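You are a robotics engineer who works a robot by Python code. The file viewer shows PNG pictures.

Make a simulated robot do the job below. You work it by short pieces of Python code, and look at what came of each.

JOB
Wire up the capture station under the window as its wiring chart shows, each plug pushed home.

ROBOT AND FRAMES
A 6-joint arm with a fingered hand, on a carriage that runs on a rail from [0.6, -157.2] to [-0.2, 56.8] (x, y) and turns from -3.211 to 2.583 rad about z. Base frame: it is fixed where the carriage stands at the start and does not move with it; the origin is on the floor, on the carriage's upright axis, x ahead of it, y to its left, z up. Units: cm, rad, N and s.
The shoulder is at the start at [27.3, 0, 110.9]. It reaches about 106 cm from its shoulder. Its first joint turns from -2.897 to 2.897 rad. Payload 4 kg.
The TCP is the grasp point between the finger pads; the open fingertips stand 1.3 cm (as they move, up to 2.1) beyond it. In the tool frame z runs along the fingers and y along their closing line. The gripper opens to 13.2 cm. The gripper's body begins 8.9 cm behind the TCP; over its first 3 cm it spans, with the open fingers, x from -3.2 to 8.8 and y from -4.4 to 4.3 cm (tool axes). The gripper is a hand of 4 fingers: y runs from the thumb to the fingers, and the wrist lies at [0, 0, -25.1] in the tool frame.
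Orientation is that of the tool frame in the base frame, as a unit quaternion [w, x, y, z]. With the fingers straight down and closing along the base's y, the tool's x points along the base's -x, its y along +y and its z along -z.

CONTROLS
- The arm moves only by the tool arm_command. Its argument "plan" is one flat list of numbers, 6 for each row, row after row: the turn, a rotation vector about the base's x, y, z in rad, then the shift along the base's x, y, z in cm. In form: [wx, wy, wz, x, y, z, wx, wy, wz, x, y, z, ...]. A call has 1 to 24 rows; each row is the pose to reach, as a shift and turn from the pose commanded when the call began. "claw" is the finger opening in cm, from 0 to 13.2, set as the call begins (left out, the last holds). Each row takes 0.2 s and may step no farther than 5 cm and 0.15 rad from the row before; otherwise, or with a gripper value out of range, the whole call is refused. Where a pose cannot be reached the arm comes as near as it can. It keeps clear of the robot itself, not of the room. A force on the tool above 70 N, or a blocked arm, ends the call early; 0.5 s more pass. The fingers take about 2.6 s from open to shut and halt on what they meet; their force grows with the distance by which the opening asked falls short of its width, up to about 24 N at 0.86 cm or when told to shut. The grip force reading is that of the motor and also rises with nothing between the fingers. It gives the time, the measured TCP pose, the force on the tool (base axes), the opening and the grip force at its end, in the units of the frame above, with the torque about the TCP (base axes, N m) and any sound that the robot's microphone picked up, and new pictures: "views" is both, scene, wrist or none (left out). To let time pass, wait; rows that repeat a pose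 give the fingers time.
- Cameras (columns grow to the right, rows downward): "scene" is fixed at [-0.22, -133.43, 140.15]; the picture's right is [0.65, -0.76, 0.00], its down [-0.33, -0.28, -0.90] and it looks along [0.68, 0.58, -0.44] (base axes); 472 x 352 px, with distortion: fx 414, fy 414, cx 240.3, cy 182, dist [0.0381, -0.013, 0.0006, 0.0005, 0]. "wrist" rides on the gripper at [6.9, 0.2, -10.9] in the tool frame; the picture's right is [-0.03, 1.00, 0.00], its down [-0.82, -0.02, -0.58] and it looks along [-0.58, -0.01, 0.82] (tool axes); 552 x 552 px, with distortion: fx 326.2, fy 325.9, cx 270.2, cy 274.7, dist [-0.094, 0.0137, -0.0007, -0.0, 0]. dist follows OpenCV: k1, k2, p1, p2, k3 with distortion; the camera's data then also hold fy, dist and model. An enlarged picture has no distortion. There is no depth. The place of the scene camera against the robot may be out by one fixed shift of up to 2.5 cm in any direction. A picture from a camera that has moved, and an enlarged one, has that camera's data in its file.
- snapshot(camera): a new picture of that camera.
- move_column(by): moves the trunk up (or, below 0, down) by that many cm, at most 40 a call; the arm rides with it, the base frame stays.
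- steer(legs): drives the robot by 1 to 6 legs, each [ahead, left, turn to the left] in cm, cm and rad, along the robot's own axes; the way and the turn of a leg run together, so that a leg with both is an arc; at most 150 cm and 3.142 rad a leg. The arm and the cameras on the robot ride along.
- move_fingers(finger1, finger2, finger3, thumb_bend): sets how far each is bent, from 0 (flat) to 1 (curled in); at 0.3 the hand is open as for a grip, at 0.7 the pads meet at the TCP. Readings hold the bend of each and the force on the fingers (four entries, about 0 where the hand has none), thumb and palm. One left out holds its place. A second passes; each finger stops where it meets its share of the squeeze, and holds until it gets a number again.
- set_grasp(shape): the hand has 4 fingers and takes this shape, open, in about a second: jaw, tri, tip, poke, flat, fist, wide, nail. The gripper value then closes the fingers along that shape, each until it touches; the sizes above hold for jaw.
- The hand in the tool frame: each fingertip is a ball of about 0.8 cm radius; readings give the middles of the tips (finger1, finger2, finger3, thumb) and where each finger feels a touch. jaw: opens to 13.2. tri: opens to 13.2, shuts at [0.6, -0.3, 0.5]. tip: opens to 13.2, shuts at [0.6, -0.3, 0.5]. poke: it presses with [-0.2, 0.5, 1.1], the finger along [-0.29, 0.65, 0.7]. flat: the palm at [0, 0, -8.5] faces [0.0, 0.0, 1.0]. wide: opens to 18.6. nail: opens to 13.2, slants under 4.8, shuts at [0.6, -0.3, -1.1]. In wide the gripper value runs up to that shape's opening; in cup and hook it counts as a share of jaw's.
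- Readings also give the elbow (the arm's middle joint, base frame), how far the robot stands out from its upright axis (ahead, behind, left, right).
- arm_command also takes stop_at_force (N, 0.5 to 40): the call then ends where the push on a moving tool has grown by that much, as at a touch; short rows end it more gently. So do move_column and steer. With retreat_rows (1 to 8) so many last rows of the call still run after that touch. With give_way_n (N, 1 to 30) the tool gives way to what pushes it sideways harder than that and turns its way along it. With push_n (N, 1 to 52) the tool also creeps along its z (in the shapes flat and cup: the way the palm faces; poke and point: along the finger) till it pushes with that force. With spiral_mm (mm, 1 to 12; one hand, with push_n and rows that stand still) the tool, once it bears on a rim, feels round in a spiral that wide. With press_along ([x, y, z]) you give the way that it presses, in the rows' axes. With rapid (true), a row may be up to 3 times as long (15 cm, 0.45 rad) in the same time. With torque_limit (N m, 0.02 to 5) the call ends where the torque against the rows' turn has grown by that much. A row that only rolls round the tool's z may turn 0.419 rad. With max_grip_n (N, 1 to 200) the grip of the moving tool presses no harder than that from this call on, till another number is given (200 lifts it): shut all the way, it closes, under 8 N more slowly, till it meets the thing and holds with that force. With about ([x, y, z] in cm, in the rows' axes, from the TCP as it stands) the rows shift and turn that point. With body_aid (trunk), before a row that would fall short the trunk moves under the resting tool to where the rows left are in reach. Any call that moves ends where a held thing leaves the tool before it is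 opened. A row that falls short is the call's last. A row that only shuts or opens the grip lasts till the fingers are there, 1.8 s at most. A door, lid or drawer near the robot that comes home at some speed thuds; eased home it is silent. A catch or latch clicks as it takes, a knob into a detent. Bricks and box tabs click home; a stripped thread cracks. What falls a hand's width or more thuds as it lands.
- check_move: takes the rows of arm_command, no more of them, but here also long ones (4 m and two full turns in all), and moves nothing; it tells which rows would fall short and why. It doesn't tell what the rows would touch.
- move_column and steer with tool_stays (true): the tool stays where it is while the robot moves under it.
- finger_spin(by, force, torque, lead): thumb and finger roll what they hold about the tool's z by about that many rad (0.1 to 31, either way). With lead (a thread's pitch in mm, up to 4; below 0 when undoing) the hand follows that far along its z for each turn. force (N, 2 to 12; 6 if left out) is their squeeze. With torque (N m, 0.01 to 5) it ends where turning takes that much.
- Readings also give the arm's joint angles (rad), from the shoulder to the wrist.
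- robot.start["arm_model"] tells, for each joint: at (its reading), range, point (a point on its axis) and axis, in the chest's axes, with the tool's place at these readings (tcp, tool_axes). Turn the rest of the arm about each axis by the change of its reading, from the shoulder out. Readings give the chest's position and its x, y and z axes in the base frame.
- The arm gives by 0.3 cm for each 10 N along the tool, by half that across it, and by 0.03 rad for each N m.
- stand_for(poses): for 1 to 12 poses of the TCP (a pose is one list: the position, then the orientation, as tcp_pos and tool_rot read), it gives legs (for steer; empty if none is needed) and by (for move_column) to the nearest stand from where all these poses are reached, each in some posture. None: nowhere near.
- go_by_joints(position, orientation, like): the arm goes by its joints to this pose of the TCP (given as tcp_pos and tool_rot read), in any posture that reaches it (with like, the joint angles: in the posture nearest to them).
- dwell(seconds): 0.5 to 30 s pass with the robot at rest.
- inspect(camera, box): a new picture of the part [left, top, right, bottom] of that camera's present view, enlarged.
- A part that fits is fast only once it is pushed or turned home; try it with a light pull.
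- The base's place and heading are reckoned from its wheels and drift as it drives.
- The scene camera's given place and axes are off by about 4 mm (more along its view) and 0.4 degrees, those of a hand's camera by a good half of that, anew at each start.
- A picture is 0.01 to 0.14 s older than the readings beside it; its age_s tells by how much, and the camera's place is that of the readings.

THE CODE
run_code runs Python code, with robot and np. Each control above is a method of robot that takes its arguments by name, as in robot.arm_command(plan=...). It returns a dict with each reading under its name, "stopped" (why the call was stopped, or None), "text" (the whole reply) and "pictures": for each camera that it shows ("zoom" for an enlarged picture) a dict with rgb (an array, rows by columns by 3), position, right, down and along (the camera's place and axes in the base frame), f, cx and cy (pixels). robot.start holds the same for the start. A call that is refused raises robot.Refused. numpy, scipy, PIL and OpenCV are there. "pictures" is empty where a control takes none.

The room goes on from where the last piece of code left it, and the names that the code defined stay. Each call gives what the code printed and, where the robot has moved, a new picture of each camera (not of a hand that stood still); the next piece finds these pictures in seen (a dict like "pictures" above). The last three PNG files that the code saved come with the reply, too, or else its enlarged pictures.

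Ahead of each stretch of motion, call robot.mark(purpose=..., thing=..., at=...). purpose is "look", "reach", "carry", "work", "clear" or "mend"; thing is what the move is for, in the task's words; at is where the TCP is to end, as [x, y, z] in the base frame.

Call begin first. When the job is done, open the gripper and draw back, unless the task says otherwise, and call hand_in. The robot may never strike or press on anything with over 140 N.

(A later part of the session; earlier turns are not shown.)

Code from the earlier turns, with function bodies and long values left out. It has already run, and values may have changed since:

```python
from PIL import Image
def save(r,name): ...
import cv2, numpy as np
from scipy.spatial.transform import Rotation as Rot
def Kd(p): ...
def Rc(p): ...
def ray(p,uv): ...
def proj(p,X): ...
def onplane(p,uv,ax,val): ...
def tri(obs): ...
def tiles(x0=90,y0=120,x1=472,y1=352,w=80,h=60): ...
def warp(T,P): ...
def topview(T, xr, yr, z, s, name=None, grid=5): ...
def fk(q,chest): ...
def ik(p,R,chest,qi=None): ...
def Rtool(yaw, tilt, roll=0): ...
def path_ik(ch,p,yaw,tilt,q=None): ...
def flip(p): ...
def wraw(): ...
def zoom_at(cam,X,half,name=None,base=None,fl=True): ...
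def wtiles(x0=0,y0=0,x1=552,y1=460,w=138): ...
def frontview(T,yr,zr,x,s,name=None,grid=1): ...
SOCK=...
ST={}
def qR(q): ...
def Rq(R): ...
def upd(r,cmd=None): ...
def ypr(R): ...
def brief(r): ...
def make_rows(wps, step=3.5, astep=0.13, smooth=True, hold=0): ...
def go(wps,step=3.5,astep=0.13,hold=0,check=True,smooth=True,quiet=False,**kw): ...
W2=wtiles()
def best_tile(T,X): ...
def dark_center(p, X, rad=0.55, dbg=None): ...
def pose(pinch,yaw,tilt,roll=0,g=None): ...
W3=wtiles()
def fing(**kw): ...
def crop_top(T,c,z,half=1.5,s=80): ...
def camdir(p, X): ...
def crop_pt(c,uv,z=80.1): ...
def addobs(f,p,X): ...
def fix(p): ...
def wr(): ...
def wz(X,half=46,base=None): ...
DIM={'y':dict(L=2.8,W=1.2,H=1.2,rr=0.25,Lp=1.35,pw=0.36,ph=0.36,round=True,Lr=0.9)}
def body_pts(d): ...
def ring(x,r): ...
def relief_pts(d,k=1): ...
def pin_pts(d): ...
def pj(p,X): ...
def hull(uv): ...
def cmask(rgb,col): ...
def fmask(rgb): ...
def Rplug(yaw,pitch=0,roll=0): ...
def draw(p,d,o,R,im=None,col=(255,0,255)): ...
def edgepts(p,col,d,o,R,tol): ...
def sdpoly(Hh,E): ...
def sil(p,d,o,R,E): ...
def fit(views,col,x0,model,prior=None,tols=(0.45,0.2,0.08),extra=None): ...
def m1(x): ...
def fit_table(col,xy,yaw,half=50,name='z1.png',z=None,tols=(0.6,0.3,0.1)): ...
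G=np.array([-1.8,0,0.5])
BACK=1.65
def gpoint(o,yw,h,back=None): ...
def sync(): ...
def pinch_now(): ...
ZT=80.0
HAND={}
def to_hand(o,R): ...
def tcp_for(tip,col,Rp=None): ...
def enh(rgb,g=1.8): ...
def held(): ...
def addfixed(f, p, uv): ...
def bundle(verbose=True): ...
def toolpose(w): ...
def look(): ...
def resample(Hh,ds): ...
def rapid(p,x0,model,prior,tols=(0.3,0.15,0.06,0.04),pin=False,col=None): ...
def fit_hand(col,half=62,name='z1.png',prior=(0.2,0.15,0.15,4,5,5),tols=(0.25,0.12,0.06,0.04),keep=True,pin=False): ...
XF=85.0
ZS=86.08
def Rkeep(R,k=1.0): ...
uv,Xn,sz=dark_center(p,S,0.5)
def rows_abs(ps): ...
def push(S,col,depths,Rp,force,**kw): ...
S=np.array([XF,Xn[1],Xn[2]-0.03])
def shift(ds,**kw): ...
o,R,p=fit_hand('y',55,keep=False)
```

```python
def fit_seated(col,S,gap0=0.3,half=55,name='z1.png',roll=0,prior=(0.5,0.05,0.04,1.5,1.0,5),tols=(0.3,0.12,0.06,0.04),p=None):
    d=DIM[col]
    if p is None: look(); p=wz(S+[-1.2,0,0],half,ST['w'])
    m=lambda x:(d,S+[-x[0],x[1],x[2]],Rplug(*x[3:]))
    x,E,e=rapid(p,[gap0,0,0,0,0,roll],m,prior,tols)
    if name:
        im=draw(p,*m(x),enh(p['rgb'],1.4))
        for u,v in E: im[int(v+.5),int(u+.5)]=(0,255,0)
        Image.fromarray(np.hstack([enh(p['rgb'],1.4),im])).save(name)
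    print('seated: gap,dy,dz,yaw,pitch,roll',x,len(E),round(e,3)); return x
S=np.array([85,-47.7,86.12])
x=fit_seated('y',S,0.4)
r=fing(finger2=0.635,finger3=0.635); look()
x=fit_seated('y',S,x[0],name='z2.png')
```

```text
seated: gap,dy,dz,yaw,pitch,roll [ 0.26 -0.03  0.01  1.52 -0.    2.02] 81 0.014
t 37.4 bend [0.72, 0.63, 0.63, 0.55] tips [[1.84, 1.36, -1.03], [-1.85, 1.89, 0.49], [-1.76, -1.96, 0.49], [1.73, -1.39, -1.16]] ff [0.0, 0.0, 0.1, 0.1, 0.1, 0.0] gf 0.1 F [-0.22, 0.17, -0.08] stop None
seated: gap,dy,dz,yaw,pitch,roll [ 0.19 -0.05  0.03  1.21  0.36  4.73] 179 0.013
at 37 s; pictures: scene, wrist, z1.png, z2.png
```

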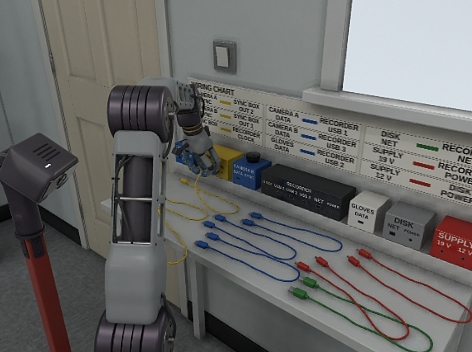

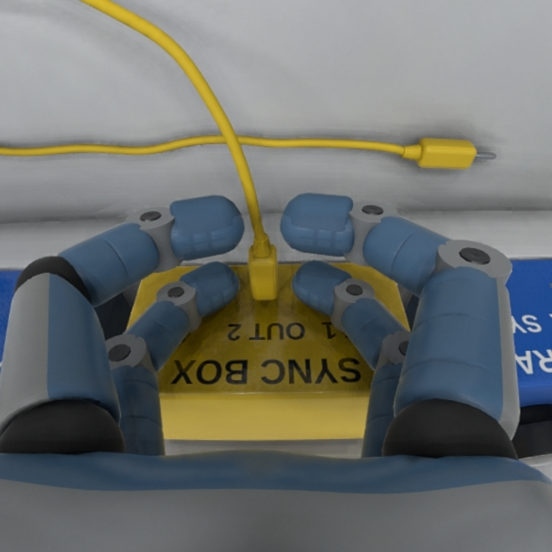

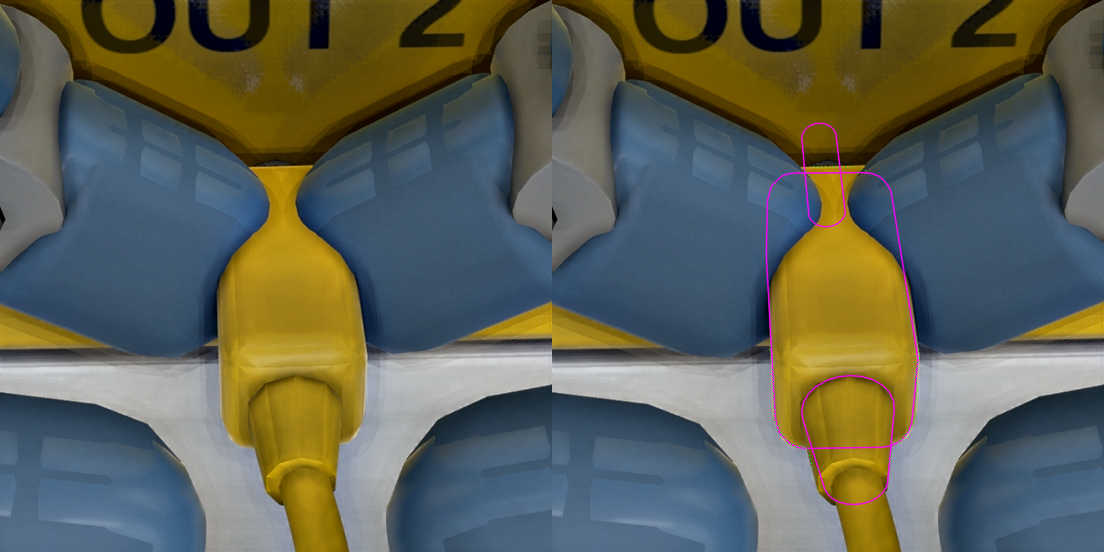

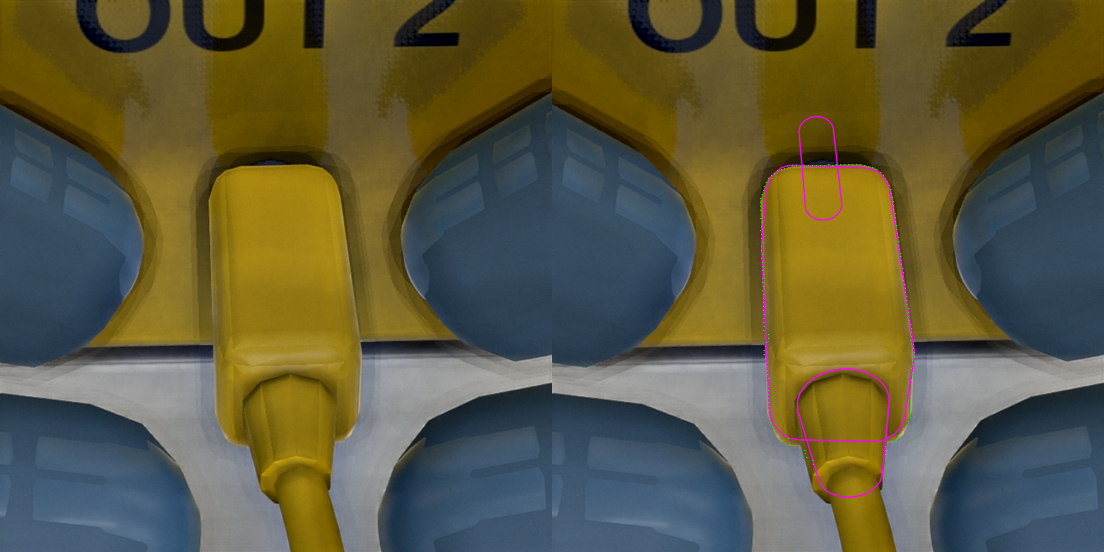

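```python
def touchline(r): return [l for l in r['text'].split('\n') if l.startswith('touch')]
r=go([pose((85-0.25-2.75-0.8,S[1]-0.05,S[2]),0,15)],step=1.2,hold=1)
r=fing(finger2=0.8,finger3=0.8); print(touchline(r)); look()
x=fit_seated('y',S,0.2,name='z1.png',roll=4)
r=shift([(k,0,0) for k in (0.2,0.4,0.6,0.8,1.0,1.0,1.0)],stop_at_force=15)
x=fit_seated('y',S,0.1,name='z2.png',roll=4)
```

```text
t 38.4 stop None tcp [79.26, -47.77, 85.98] yaw/tilt/roll [ 0.21 15.06 -0.14] F [-1.1, 0.4, -0.5] T [0.0, 0.04, 0.01] w 1.32 gf 0.2 q [-0.634, 0.278, 0.0, 1.604, -0.178, 1.056, -0.857]
   ["joints allow a turn about the tool's z of: [3.84, -2.094]"]
t 39.4 bend [0.72, 0.71, 0.71, 0.56] tips [[1.84, 1.36, -1.03], [-1.83, 0.93, 0.12], [-1.79, -0.81, 0.13], [1.73, -1.39, -1.16]] ff [0.0, 6.8, 6.5, 0.0, 0.0, 0.1] gf 6.2 F [0.25, -0.02, 0.34] stop None
['touch: [-, [-1.98, 0.44, 0.1], [-1.87, -0.3, 0.07], -]']
seated: gap,dy,dz,yaw,pitch,roll [-0.02 -0.07  0.01  1.3  -0.12  7.81] 93 0.014
t 41.2 stop stopped in row 7: the force on the tool changed by as much as was asked; the commanded pose now lies on the row's line, as far along as the tool got tcp [79.69, -47.62, 85.96] yaw/tilt/roll [ 0.11 14.59 -0.01] F [-4.1, -1.5, -0.1] T [0.0, 0.0, 0.02] w 1.34 gf 7.4 q [-0.63, 0.29, 0.0, 1.585, -0.175, 1.07, -0.86]
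   ['mean force: [-15.65, -1.65, -0.13]', 'touch: [-, [-2.03, 0.39, 0.15], [-1.99, -0.43, 0.03], -]', "joints allow a turn about the tool's z of: [3.84, -2.094]", 'heard: snap', "stopped in row 7: the force on the tool changed by as much as was asked; the commanded pose now lies on the row's line, as far along as the tool got"]
   ff [0.0, 7.3, 8.0, 0.0, 0.0, 0.1] mean [-15.65, -1.65, -0.13]
seated: gap,dy,dz,yaw,pitch,roll [-0.25 -0.07  0.01  1.09 -0.12  6.01] 90 0.014
at 41 s; pictures: scene, wrist, z1.png, z2.png
```

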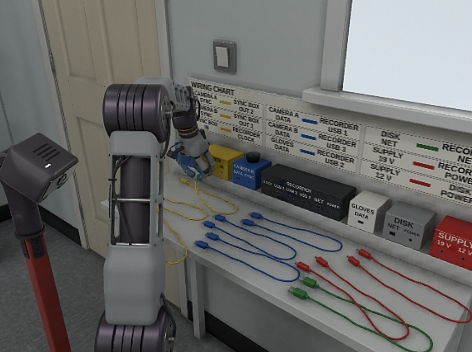

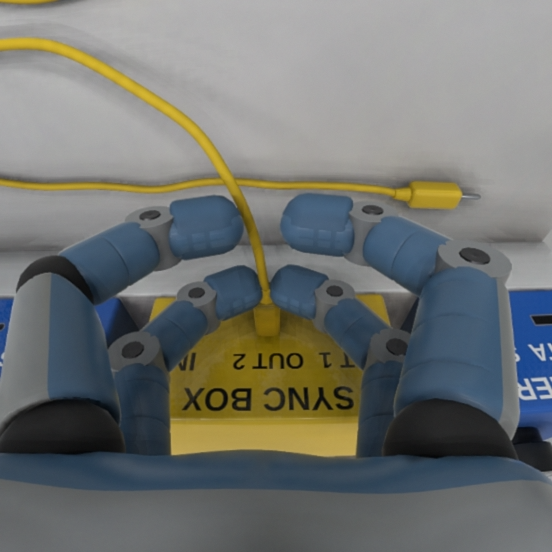

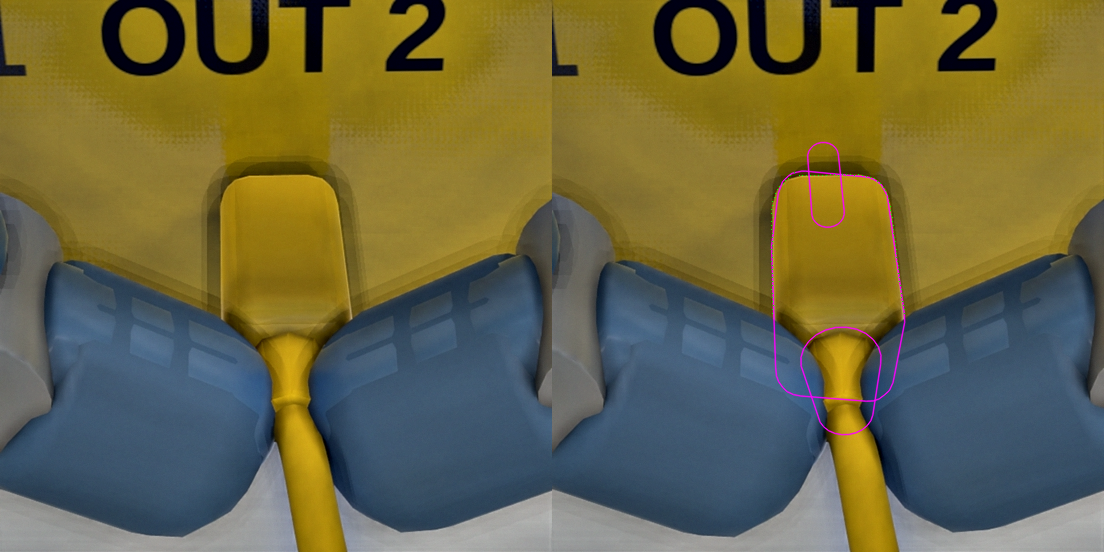

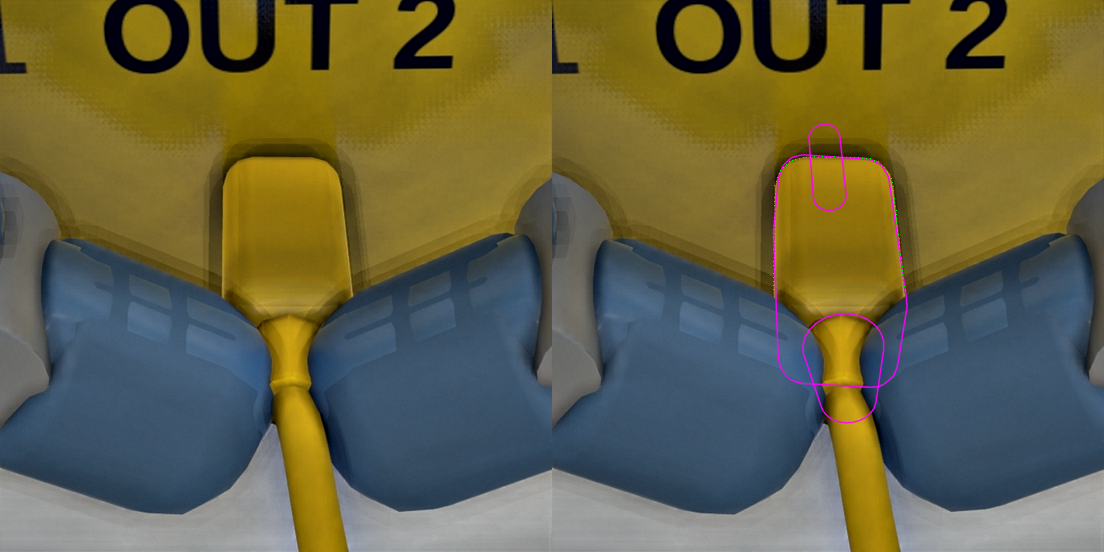

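```python
w=look()
def totool(uv,xt):
    o_,v=ray(w,uv); o_=ST['R'].T@(o_-ST['p']); v=ST['R'].T@v; return o_+v*(xt-o_[0])/v[0]
for nm,uv,xt in (('f3 .62 DIP',(172,293),-0.85),('f3 .62 PIP',(118,353),-0.8),('f2 .62 DIP',(353,291),-0.85),('f2 .62 PIP',(397,348),-0.8),('f3 .68 DIP',(193,291),-0.85),('f3 .68 PIP',(134,350),-0.8),('f2 .68 DIP',(334,289),-0.85),('f2 .68 PIP',(391,346),-0.8),('f2 .76 DIP',(309,293),-0.85),('f2 .76 PIP',(378,345),-0.8),('f1 nail DIP',(371,210),2.75),('f1 nail PIP',(465,255),2.8),('f1 PIP outer',(511,265),2.8),('th nail DIP',(150,217),2.75),('th ring',(40,270),2.6),('th outer',(0,300),1.8),('th.9 DIP',(259,214),2.75),('th.9 ring',(165,265),2.6),('MCP ring',(445,430),2.6),('f1 .3 DIP',(477,209),2.75),('f1 .3 PIP',(501,262),2.8)):
    print(nm,totool(uv,xt))
o,yw=fit_table('y',(80.9,-37.3),90,50,'z1.png')
```

```text
f3 .62 DIP [-0.85 -3.58 -1.29]
f3 .62 PIP [-0.8  -4.57 -4.36]
f2 .62 DIP [-0.85  3.37 -1.36]
f2 .62 PIP [-0.8   4.15 -4.3 ]
f3 .68 DIP [-0.85 -2.78 -1.18]
f3 .68 PIP [-0.8  -4.08 -4.23]
f2 .68 DIP [-0.85  2.67 -1.22]
f2 .68 PIP [-0.8   3.99 -4.21]
f2 .76 DIP [-0.85  1.69 -1.43]
f2 .76 PIP [-0.8   3.59 -4.16]
f1 nail DIP [ 2.75  3.37 -1.96]
f1 nail PIP [ 2.8   4.97 -4.65]
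f1 PIP outer [ 2.8   5.87 -5.11]
th nail DIP [ 2.75 -3.34 -2.1 ]
th ring [ 2.6  -5.47 -4.64]
th outer [ 1.8  -6.92 -4.84]
th.9 DIP [ 2.75 -0.02 -2.11]
th.9 ring [ 2.6  -2.24 -4.54]
MCP ring [ 2.6   2.73 -8.81]
f1 .3 DIP [ 2.75  6.76 -1.92]
f1 .3 PIP [ 2.8   5.7  -4.98]
plug front [ 80.97 -37.27] z 80.58 yaw 87.6 [377] 0.009
at 41 s; pictures: z1.png
```

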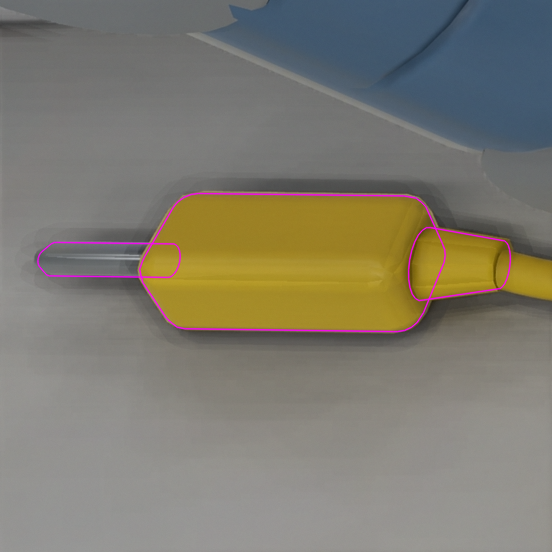

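```python
DONE={'OUT2':'snap'}
robot.mark(purpose='clear',thing='yellow plug in SYNC BOX OUT 2',at=[79,-47.7,89.5])
r=fing(finger2=0.66,finger3=0.66); look()
pn=ST['p']+ST['R']@G; yc=o[1]-1.45
robot.mark(purpose='reach',thing='other plug of the first yellow cable, to draw it clear of the shelf',at=[81.4,yc,81])
r=go([pose(pn+[-0.4,0,1.5],0,15),pose(pn+[-0.3,1,3.4],0,14),pose((82.2,yc-1.5,88.5),0,10),pose((83.2,yc,86),0,9),pose((83.2,yc,83.2),0,9)],step=1.7); look()
print(ST['p']+ST['R']@G)
o,yw=fit_table('y',o[:2],yw,70,'z1.png')
```

```text
t 42.4 bend [0.72, 0.67, 0.67, 0.57] tips [[1.84, 1.36, -1.03], [-1.85, 1.42, 0.41], [-1.77, -1.41, 0.4], [1.73, -1.39, -1.16]] ff [0.0, 0.0, 0.1, 0.0, 0.0, 0.0] gf 0.1 F [-0.98, 0.09, -0.01] stop None
t 45.0 stop None tcp [81.13, -38.75, 83.39] yaw/tilt/roll [-0.    9.06  0.  ] F [0.2, 0.2, -0.2] T [0.05, 0.0, -0.01] w 1.33 gf 0.0 q [-0.709, 0.508, 0.0, 1.304, -0.112, 1.213, -0.819]
   ["joints allow a turn about the tool's z of: [3.84, -2.094]"]
[ 83.13 -38.88  83.22]
plug front [ 80.98 -37.34] z 80.58 yaw 87.4 [194] 0.007
at 45 s; pictures: scene, wrist, z1.png
```

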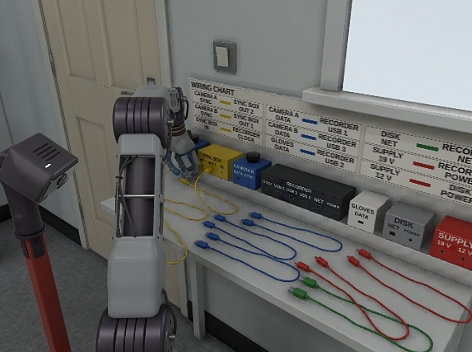

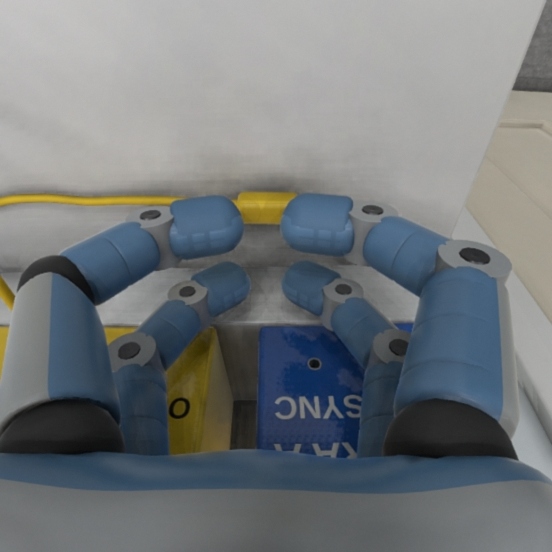

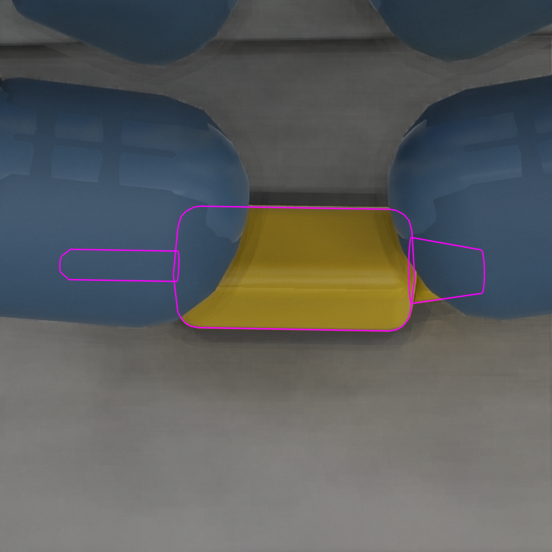

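```python
robot.mark(purpose='work',thing='draw the yellow plug clear of the shelf',at=[77,yc,81.3])
r=go([pose((83.2,yc,81.15),0,9),pose((78.6,yc,81.15),0,9)],step=0.6,smooth=False,stop_at_force=5); look()
print(ST['p']+ST['R']@G)
```

```text
t 48.1 stop None tcp [76.69, -38.6, 81.19] yaw/tilt/roll [ 0.11  9.06 -0.01] F [1.1, -0.6, -0.2] T [0.02, -0.01, 0.01] w 1.33 gf 0.0 q [-0.761, 0.436, 0.0, 1.477, -0.124, 1.117, -0.75]
   ["joints allow a turn about the tool's z of: [3.665, -2.269]"]
[ 78.42 -38.74  81.07]
at 48 s; pictures: scene, wrist
```

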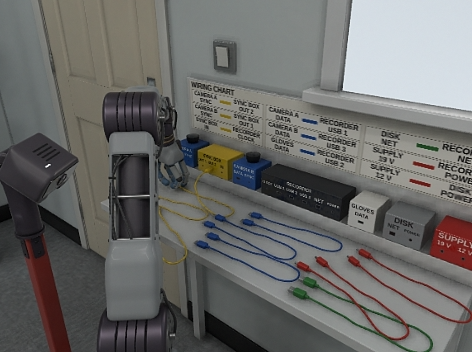

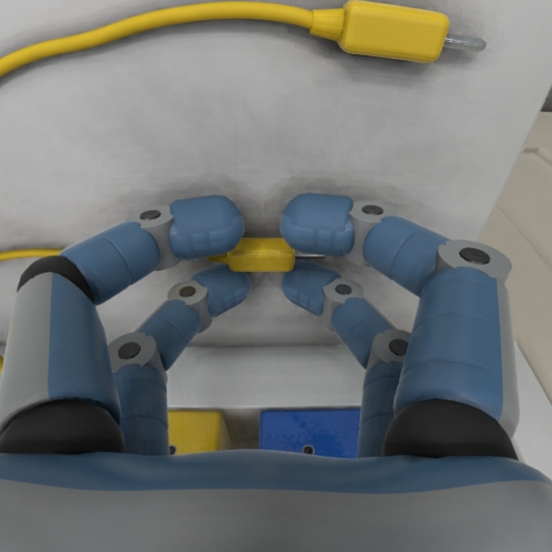

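```python
DIM['y'].update(L=2.8,W=1.2,H=1.2,rr=0.26,Lp=1.4,Lr=0.84)
o,yw=fit_table('y',(77.0,-37.4),92,70,'z1.png')
robot.mark(purpose='reach',thing='other plug of the first yellow cable',at=list(pose(gpoint(o,yw,1.0),yw,15)[0]))
pn=ST['p']+ST['R']@G
r=go([pose(pn+[0.2,0,2.2],0,9),pose(gpoint(o,yw,4.2)+[0.5,0,0],yw/2,12),pose(gpoint(o,yw,3.3),yw,15)],step=1.5,astep=0.13)
r=fing(finger2=0.63,finger3=0.63); look()
o,yw=fit_table('y',o[:2],yw,60,'z2.png')
```

```text
plug front [ 77.14 -37.51] z 80.6 yaw 89.7 [173] 0.03
t 51.5 stop None tcp [77.32, -40.88, 83.37] yaw/tilt/roll [89.84 15.27  0.02] F [0.1, 0.3, -0.5] T [-0.02, -0.01, 0.0] w 1.33 gf 0.1 q [-0.59, 0.377, 0.0, 1.529, 0.246, 1.093, -2.634]
   ["joints allow a turn about the tool's z of: [5.585, -0.349]"]
t 52.4 bend [0.72, 0.63, 0.63, 0.53] tips [[1.84, 1.36, -1.03], [-1.79, 1.97, 0.48], [-1.8, -1.95, 0.47], [1.73, -1.39, -1.16]] ff [0.0, 0.0, 0.0, 0.1, 0.0, 0.0] gf 0.0 F [-0.14, 0.07, -0.03] stop None
plug front [ 77.16 -37.5 ] z 80.6 yaw 89.1 [293] 0.031
at 52 s; pictures: scene, wrist, z1.png, z2.png
```

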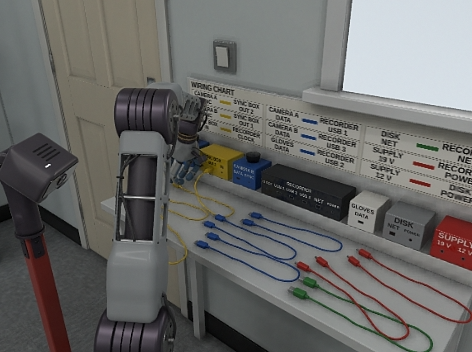

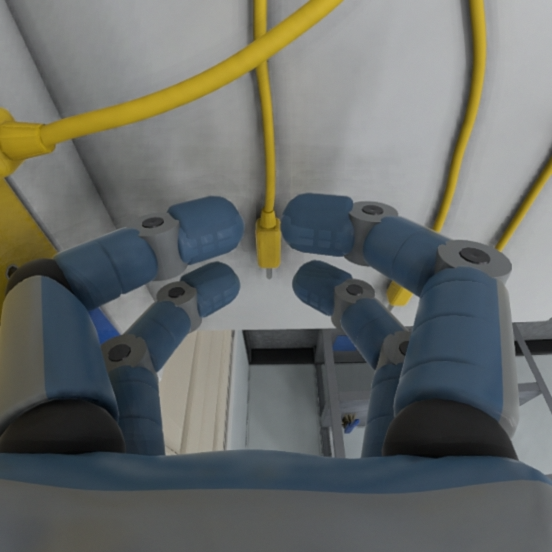

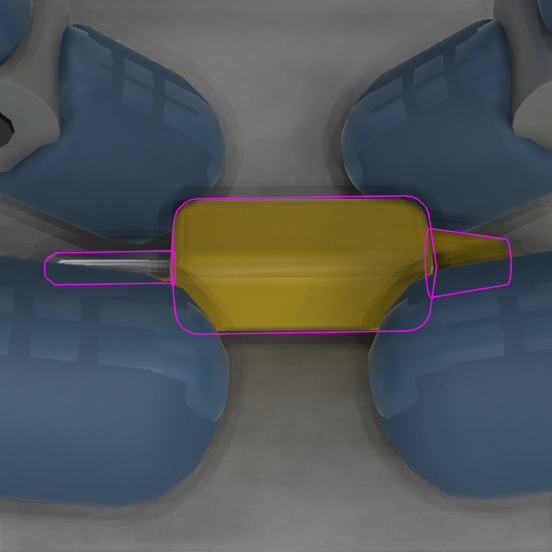

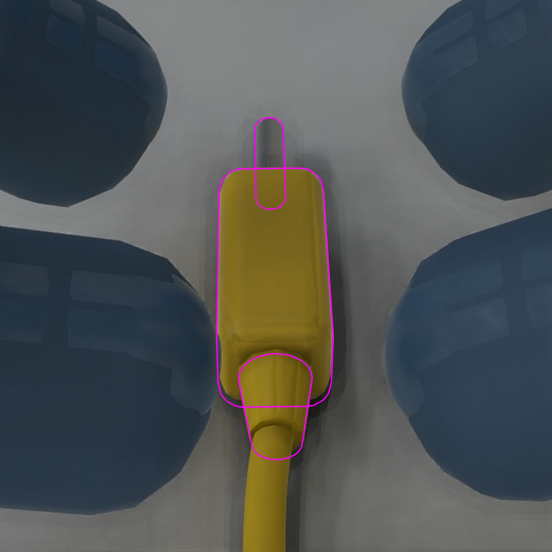

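```python
DIM['y'].update(L=2.73,W=1.15,H=1.15,rr=0.26,Lp=1.37,Lr=0.82)
o,yw=fit_table('y',o[:2],yw,60,None)
def grasp(col,o,yw,tilt=15,back=None,close=0.85,name='z1.png',force=3.5):
    HAND['back']=back or BACK
    r=go([pose(gpoint(o,yw,0.55,back),yw,tilt)],step=0.45,stop_at_force=force,quiet=True)
    print('down: stop',bool(r['stopped']),'F',r['ft_force'],'ff',r['finger forces'],touchline(r),'q',r['joint angles']); look()
    print('pinch',ST['p']+ST['R']@G,'want',gpoint(o,yw,1.0,back))
    r=fing(finger2=close,finger3=close); print(touchline(r)); look()
    HAND['o'],HAND['R']=to_hand(o,Rplug(yw))
    return fit_hand(col,62,name,prior=(0.25,0.25,0.06,4,2,4),tols=(0.35,0.15,0.06,0.04))
o,R,p=grasp('y',o,yw)
```

```text
plug front [ 77.16 -37.47] z 80.58 yaw 89.3 [289] 0.01
down: stop True F [-1.2, -0.9, 2.5] ff [0.0, 0.1, 3.2, 0.1, 0.0, 0.1] ['touch: [-, -, [-1.45, -1.78, 1.5], -]'] q [-0.593, 0.391, 0.0, 1.567, 0.25, 1.044, -2.634]
pinch [ 77.26 -39.11  81.  ] want [ 77.14 -39.12  81.  ]
t 55.7 bend [0.72, 0.72, 0.65, 0.56] tips [[1.84, 1.36, -1.03], [-1.84, 0.71, 0.03], [-1.8, -1.63, 0.48], [1.73, -1.39, -1.16]] ff [0.0, 7.2, 8.1, 0.0, 0.0, 0.0] gf 7.6 F [-0.38, -0.18, 1.46] stop None
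['touch: [-, [-1.81, 0.1, 0.24], [-1.78, -1.08, 0.53], -]']
in hand: change [ 0.06 -0.33  0.01 -2.93 -0.68  4.49] n 95 err 0.017 | tip [ 77.66 -36.05  80.54] yaw,pitch,roll [86.36 -0.68  4.49]
at 56 s; pictures: scene, wrist, z1.png
```

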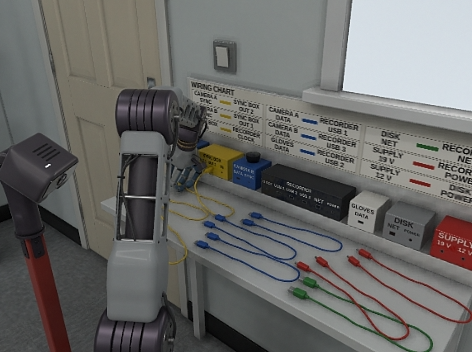

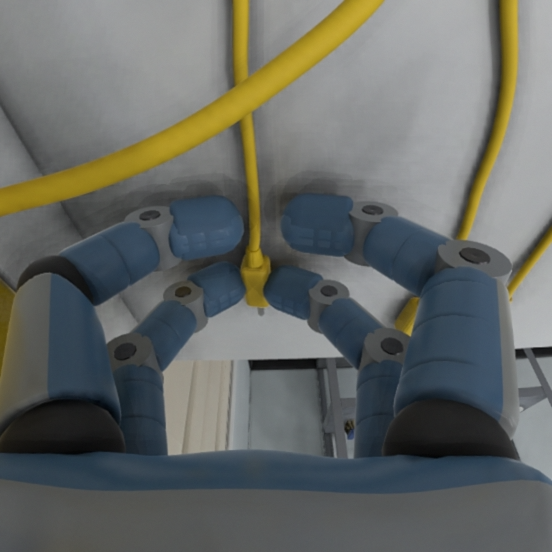

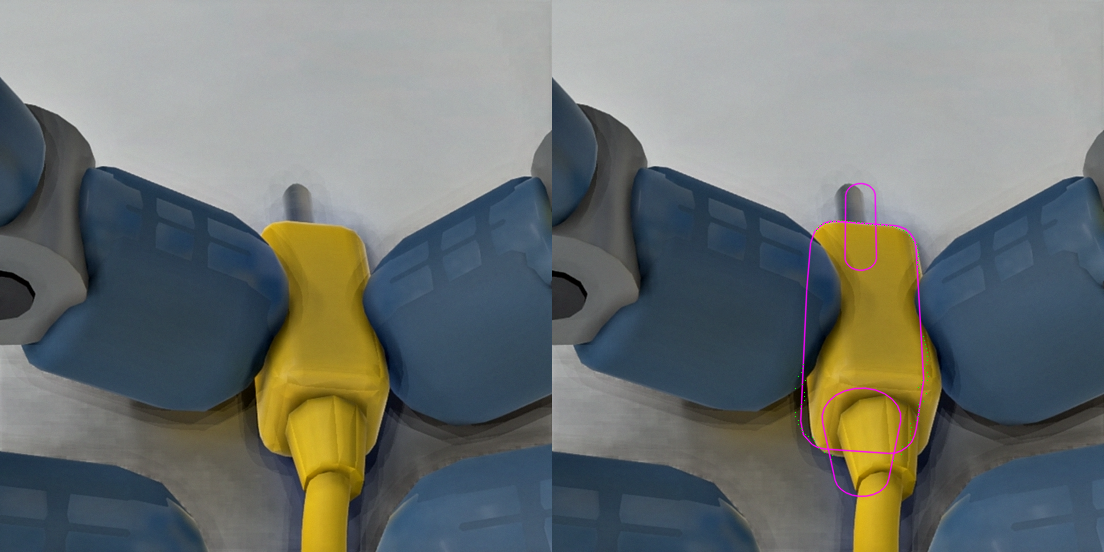

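```python
def fit_hand(col,half=62,name='z1.png',prior=(0.2,0.15,0.15,4,5,5),tols=(0.25,0.12,0.06,0.04),keep=True,pin=False,mask=False):
    look(); d=DIM[col]; o0,R0=held(); piv=np.array([-HAND.get('back',BACK),0,0])
    p=wz(o0+R0@[-0.3,0,0],half,ST['w'])
    def m(x):
        R=R0@Rplug(*x[3:]); return d,o0+R0@(piv+x[:3])-R@piv,R
    x=np.zeros(6)
    if mask:
        x,n,e=fit([p],col,x,m,prior=np.array(prior)*2,tols=(0.6,0.3,0.12)); tols=(0.08,0.05,0.04)
    x,E,e=rapid(p,x,m,prior,tols,pin)
    _,o,R=m(x)
    if name:
        im=draw(p,d,o,R,enh(p['rgb'],1.4))
        for u,v in E: im[int(v+.5),int(u+.5)]=(0,255,0)
        Image.fromarray(np.hstack([enh(p['rgb'],1.4),im])).save(name)
    e_=Rot.from_matrix(R).as_euler('ZYX',degrees=True)
    print('in hand: change',x,'n',len(E),'err',round(e,3),'| tip',o+R@[d['Lp'],0,0],'yaw,pitch,roll',e_*[1,-1,1])
    if keep: HAND['o'],HAND['R']=to_hand(o,R)
    return o,R,p
o,R,p=fit_hand('y',62,prior=(0.25,0.25,0.06,5,2,10),mask=True)
```

```text
in hand: change [-0.13 -0.07  0.04  4.44  2.11  7.11] n 86 err 0.01 | tip [ 77.51 -36.18  80.71] yaw,pitch,roll [90.61  1.77 11.64]
at 56 s; pictures: z1.png
```

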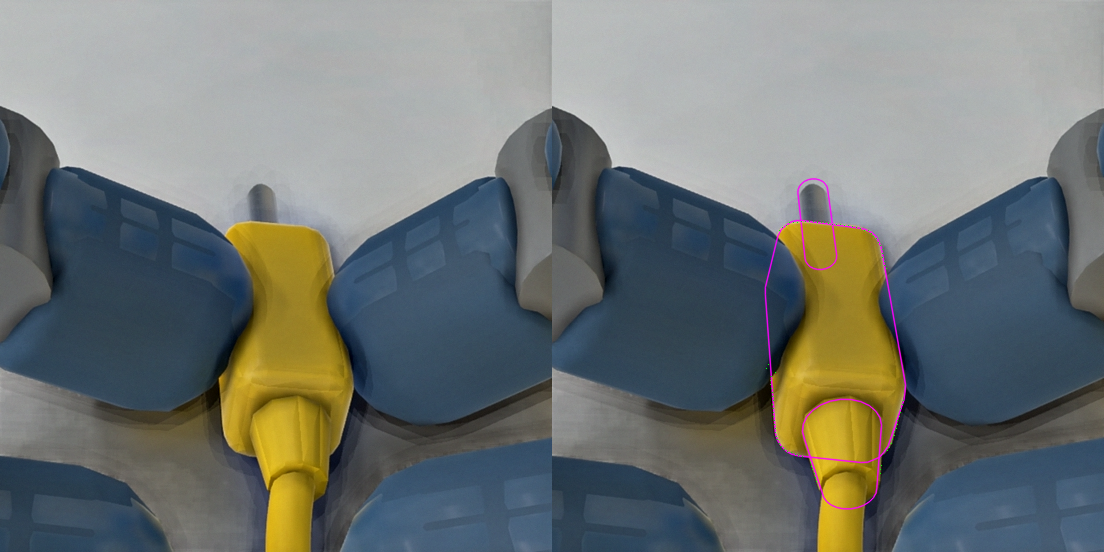

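```python
SOCK.update({'OUT1':-43.48,'OUT2':-47.68,'IN':-51.88,'B_SYNC':-62.85,'B_DATA':-58.65,'A_SYNC':-36.68,'A_DATA':-32.48})
def meas_sock(nm,p=None,rad=0.5):
    S=np.array([XF,SOCK[nm],ZS]); p=p or wz(S,46,ST['w'])
    uv,Xn,sz=dark_center(p,S,rad); print('socket',nm,Xn,'size',sz); return Xn
S=np.array([XF,SOCK['A_SYNC'],ZS]); Rp=Rkeep(R)
robot.mark(purpose='carry',thing='yellow plug to CAMERA A SYNC',at=list(tcp_for(S+[1.37,0,0],'y',Rp)[0]))
r=go([(ST['p']+[-0.3,0,3.5],ST['R']),pose((77,-37.5,87),45,15),tcp_for(S+[-2.5,0,0],'y',Rp),tcp_for(S+[-0.8,0,0],'y',Rp)],step=1.8,astep=0.12,hold=1)
print(r['finger forces'])
o,R,p=fit_hand('y',58,mask=True)
S=meas_sock('A_SYNC',p,0.55)
```

```text
t 59.5 stop None tcp [79.37, -36.13, 86.5] yaw/tilt/roll [-1.38 13.21  0.04] F [-0.9, 0.8, 0.1] T [-0.04, -0.01, 0.01] w 1.31 gf 7.0 q [-0.78, 0.482, 0.0, 1.274, -0.176, 1.23, -0.71]
   ['touch: [-, [-1.74, 0.0, 0.18], [-1.84, -1.11, 0.31], -]', "joints allow a turn about the tool's z of: [3.665, -2.269]"]
[0.0, 6.5, 6.7, 0.1, 0.0, 0.0]
in hand: change [ 0.22 -0.09 -0.19  1.31  2.57  0.1 ] n 95 err 0.011 | tip [ 84.52 -36.76  86.16] yaw,pitch,roll [ 0.87  2.85 11.6 ]
socket A_SYNC [ 85.   -36.9   86.23] size [0.46 0.45]
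at 60 s; pictures: scene, wrist, z1.png
```

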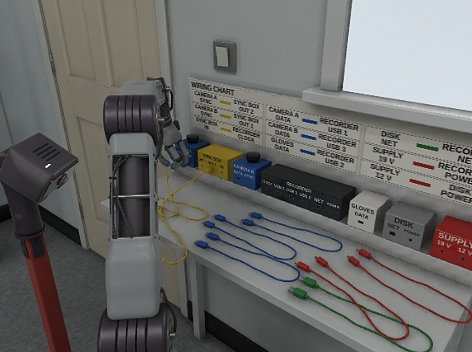

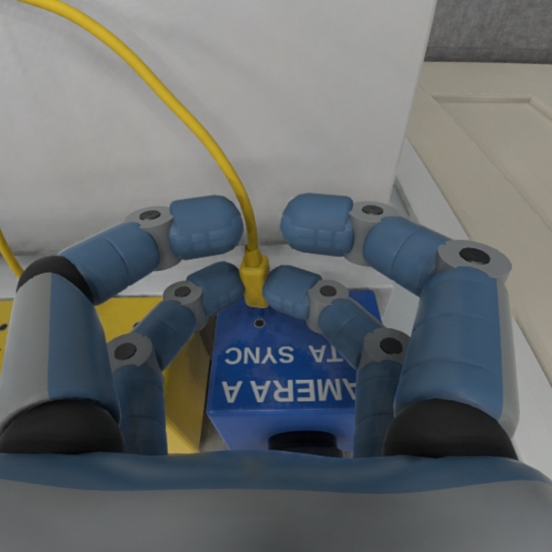

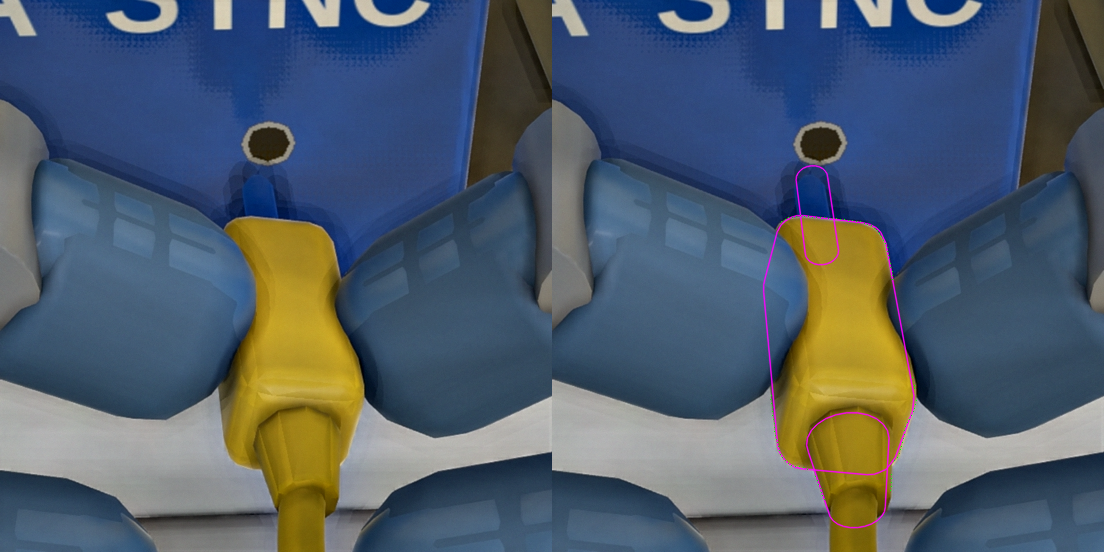

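```python
def fit_dims(col,items,keys,pin=True,name='z1.png'):
    res=[];ims=[]
    for p_,xy,yw_ in items:
        d0=DIM[col]
        def m(x):
            d=dict(d0); d.update(dict(zip(keys,x[3:]))); return d,np.r_[x[:2],ZT+d['H']/2],Rplug(x[2])
        m0=lambda x:(d0,np.r_[x[:2],ZT+d0['H']/2],Rplug(x[2]))
        x,_,_=fit([p_],col,[xy[0],xy[1],yw_],m0,tols=(0.6,0.3,0.1))
        x,E,e=rapid(p_,np.r_[x,[d0[k] for k in keys]],m,[1,1,10]+[0.1]*len(keys),tols=(0.1,0.06,0.04),pin=pin)
        print(x,len(E),round(e,3)); im=draw(p_,*m(x),enh(p_['rgb'],1.4))
        for u,v in E: im[int(v+.5),int(u+.5)]=(0,255,0)
        ims.append(im)
    Image.fromarray(np.hstack(ims)).save(name)
items=[(flip(fix(best_tile(W3,np.array([63.3,-46,80.6])))),(63.9,-44.7),67),(flip(fix(best_tile(W3,np.array([76.5,-38.3,80.6])))),(76.45,-37.1),89),(flip(fix(best_tile(W2,np.array([59.3,-44,80.6])))),(59.8,-43),67)]
fit_dims('y',items,['L','W','H','rr','Lp'])
```

```text
[ 63.9  -44.66  67.21   2.78   1.2    1.18   0.29   1.37] 222 0.006
[ 76.52 -37.12  88.74   2.75   1.19   1.17   0.28   1.37] 117 0.008
[ 59.84 -43.12  67.23   2.76   1.19   1.17   0.28   1.36] 136 0.008
at 60 s; pictures: z1.png
```

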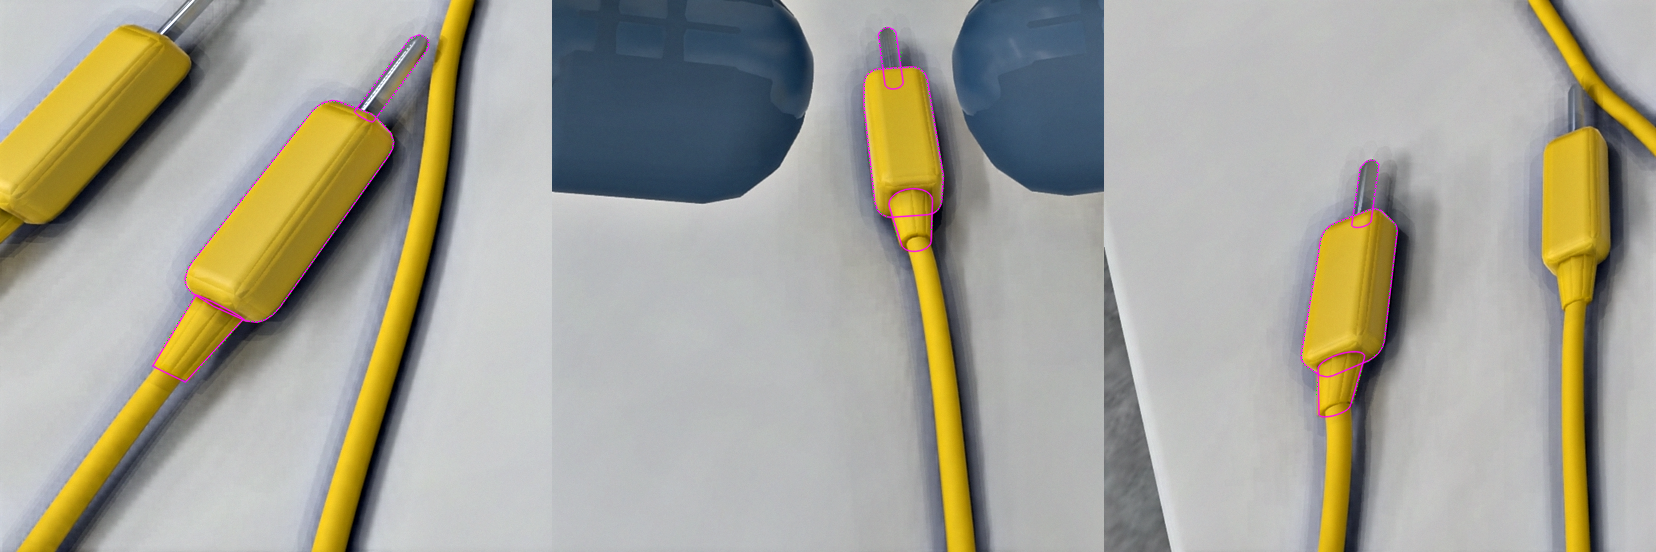

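```python
DIM['y'].update(L=2.77,W=1.19,H=1.18,rr=0.29,Lp=1.37)
def fit_hand(col,half=62,name='z1.png',prior=(0.2,0.2,4,4,5),tols=(0.2,0.1,0.06,0.04),keep=True,pin=False,mask=False,table=False):
    # table: the plug still lies on the table (height fixed); else its distance from the camera is held
    look(); d=DIM[col]; o0,R0=held(); piv=np.array([-HAND.get('back',BACK),0,0]); c0=o0+R0@piv
    p=wz(o0+R0@[-0.3,0,0],half,ST['w'])
    v=np.array([0,0,1.]) if table else (c0-p['position'])/np.linalg.norm(c0-p['position'])
    e2=R0[:,1]-v*(R0[:,1]@v); e2/=np.linalg.norm(e2); e1=np.cross(e2,v); e1*=np.sign(e1@R0[:,0])
    def m(x):
        R=R0@Rplug(*x[2:]); return d,c0+e1*x[0]+e2*x[1]-R@piv,R
    x=np.zeros(5)
    if mask:
        x,n,e=fit([p],col,x,m,prior=np.array(prior)*2,tols=(0.6,0.3,0.12)); tols=(0.08,0.05,0.04)
    x,E,e=rapid(p,x,m,prior,tols,pin)
    _,o,R=m(x)
    if name:
        im=draw(p,d,o,R,enh(p['rgb'],1.4))
        for u,v_ in E: im[int(v_+.5),int(u+.5)]=(0,255,0)
        Image.fromarray(np.hstack([enh(p['rgb'],1.4),im])).save(name)
    e_=Rot.from_matrix(R).as_euler('ZYX',degrees=True)
    print('in hand: change',x,'n',len(E),'err',round(e,3),'| tip',o+R@[d['Lp'],0,0],'yaw,pitch,roll',e_*[1,-1,1])
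    if keep: HAND['o'],HAND['R']=to_hand(o,R)
    return o,R,p
o0,R0=held(); v=o0-ST['w']['position']; v/=np.linalg.norm(v)
HAND['o'],HAND['R']=to_hand(o0-0.29*v,R0@Rplug(0,-2,0))
o,R,p=fit_hand('y',50,pin=True)
S=meas_sock('A_SYNC',p,0.55)
```

```text
in hand: change [ 0.02  0.03 -0.58 -2.16 -1.68] n 134 err 0.008 | tip [ 84.3  -36.72  86.18] yaw,pitch,roll [ 1.13 -1.34  9.92]
socket A_SYNC [ 85.   -36.9   86.23] size [0.46 0.45]
at 60 s; pictures: z1.png
```

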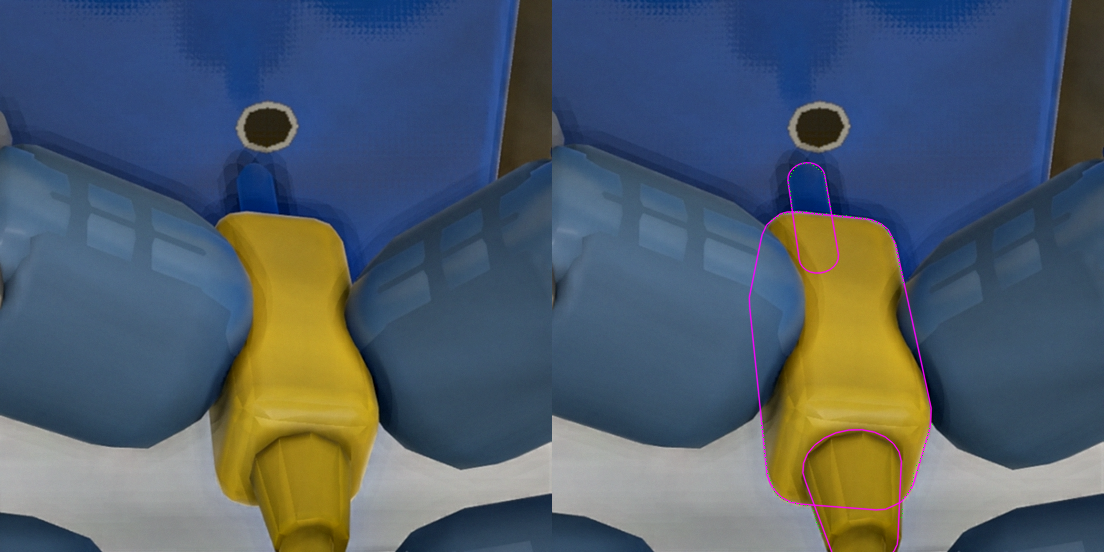

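```python
robot.mark(purpose='work',thing='push the yellow plug into CAMERA A SYNC',at=list(tcp_for(S+[1.37,0,0],'y',Rkeep(R))[0]))
r=push(S,'y',[-0.5,-0.3,-0.15,0.05,0.3,0.6,0.85,1.1],Rkeep(R),8)
o,R,p=fit_hand('y',55,keep=False,tols=(0.3,0.15,0.06,0.04))
```

```text
t 61.5 stop None tcp [80.88, -36.13, 86.28] yaw/tilt/roll [-2.15 14.24  0.38] F [-5.9, -1.1, 1.5] T [0.0, -0.05, -0.09] w 1.31 gf 7.6 q [-0.768, 0.504, 0.0, 1.241, -0.188, 1.227, -0.702]
   ['touch: [-, [-1.84, -0.01, 0.24], [-1.9, -1.17, 0.38], -]', "joints allow a turn about the tool's z of: [3.665, -2.269]"]
   ff [0.0, 7.1, 7.9, 0.0, 0.0, 0.0] mean None
in hand: change [-0.05 -0.06 -1.54  2.02  0.67] n 98 err 0.008 | tip [ 85.67 -36.91  86.21] yaw,pitch,roll [-1.73  1.32 10.62]
at 62 s; pictures: scene, wrist, z1.png
```

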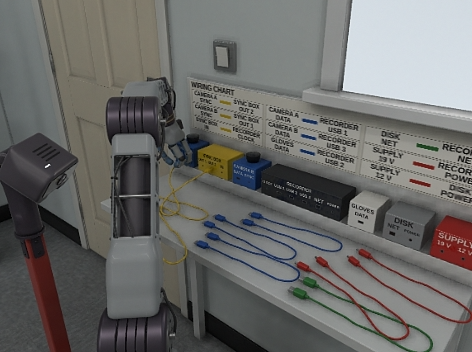

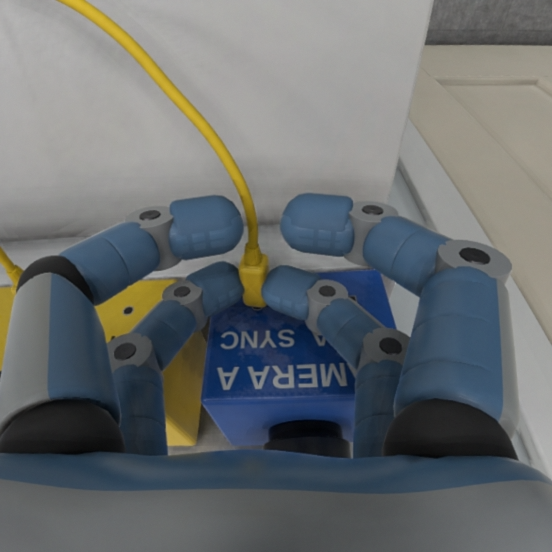

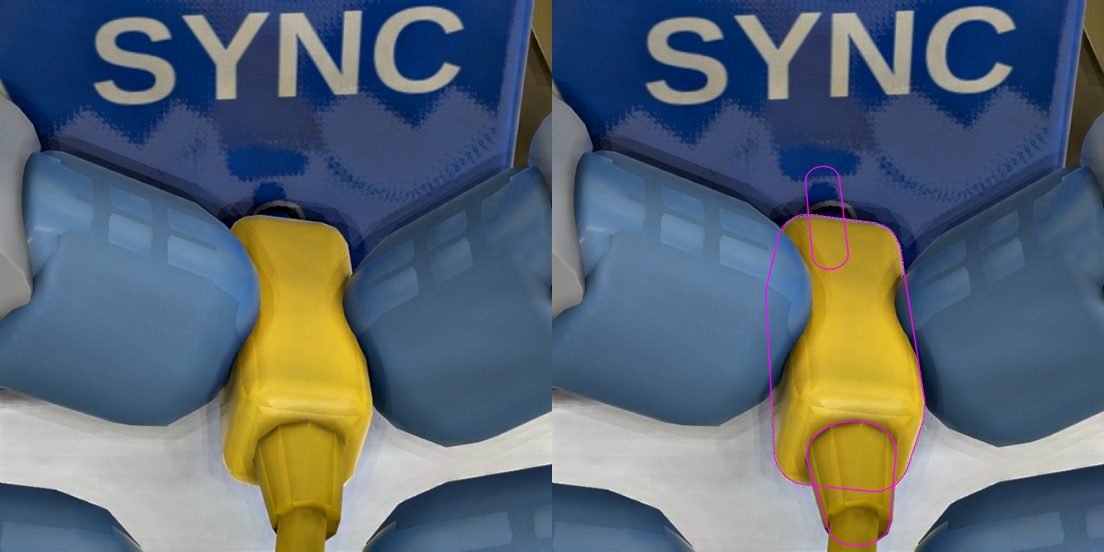

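```python
def home(col,S,gap,roll=0,open_=0.64,tilt=15,force=15,close=0.8,behind=0.85,dz=0.1):
    d=DIM[col]
    r=fing(finger2=open_,finger3=open_); look()
    x=fit_seated(col,S,gap,name='z1.png',roll=roll,prior=(0.5,0.15,0.05,3,2,8))
    o=S+[-x[0],x[1],x[2]]; R=Rplug(*x[3:]); c=o+R@[-d['L']-behind,0,0]
    r=go([pose(c+[0,0,dz-0.3],0,tilt)],step=1.2,hold=1,quiet=True)
    r=fing(finger2=close,finger3=close); print(touchline(r)); look()
    L=max(x[0],0)+0.9; n=int(np.ceil(L/0.22))
    r=shift([(k,0,0) for k in list(np.linspace(0,L,n+1)[1:])+[L,L]],stop_at_force=force)
    look(); p=wz(S+[-1.0,0,0.3],60,ST['w']); Image.fromarray(enh(p['rgb'],1.3)).save('z2.png')
    return r
r=home('y',S,0.7,roll=10)
```

```text
t 62.8 bend [0.72, 0.64, 0.65, 0.56] tips [[1.84, 1.36, -1.03], [-1.75, 1.93, 0.34], [-1.79, -1.61, 0.47], [1.73, -1.39, -1.16]] ff [0.0, 0.1, 1.6, 0.0, 0.0, 0.0] gf 0.8 F [-1.8, -1.19, -0.23] stop None
seated: gap,dy,dz,yaw,pitch,roll [ 0.66  0.15 -0.04 -2.4  -0.61  6.95] 167 0.01
t 64.9 bend [0.72, 0.71, 0.7, 0.56] tips [[1.84, 1.36, -1.03], [-1.78, 0.76, 0.2], [-1.75, -0.85, 0.23], [1.73, -1.39, -1.16]] ff [0.0, 3.2, 5.2, 0.0, 0.0, 0.0] gf 4.4 F [0.06, -0.42, 0.08] stop None
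['touch: [-, [-1.94, 0.24, 0.18], [-1.94, -0.33, 0.29], -]']
t 66.6 stop stopped in row 6: the force on the tool changed by as much as was asked; the commanded pose now lies on the row's line, as far along as the tool got tcp [79.12, -36.46, 86.05] yaw/tilt/roll [-0.29 14.95 -0.42] F [-4.3, -1.1, 0.4] T [-0.04, 0.0, -0.04] w 1.33 gf 5.2 q [-0.791, 0.459, 0.0, 1.325, -0.208, 1.189, -0.703]
   ['touch: [-, [-1.83, 0.22, 0.21], [-1.94, -0.35, 0.33], -]', "joints allow a turn about the tool's z of: [3.665, -2.269]", "stopped in row 6: the force on the tool changed by as much as was asked; the commanded pose now lies on the row's line, as far along as the tool got"]
   ff [0.1, 4.2, 6.8, 0.0, 0.0, 0.0] mean None
at 67 s; pictures: scene, wrist, z1.png, z2.png
```

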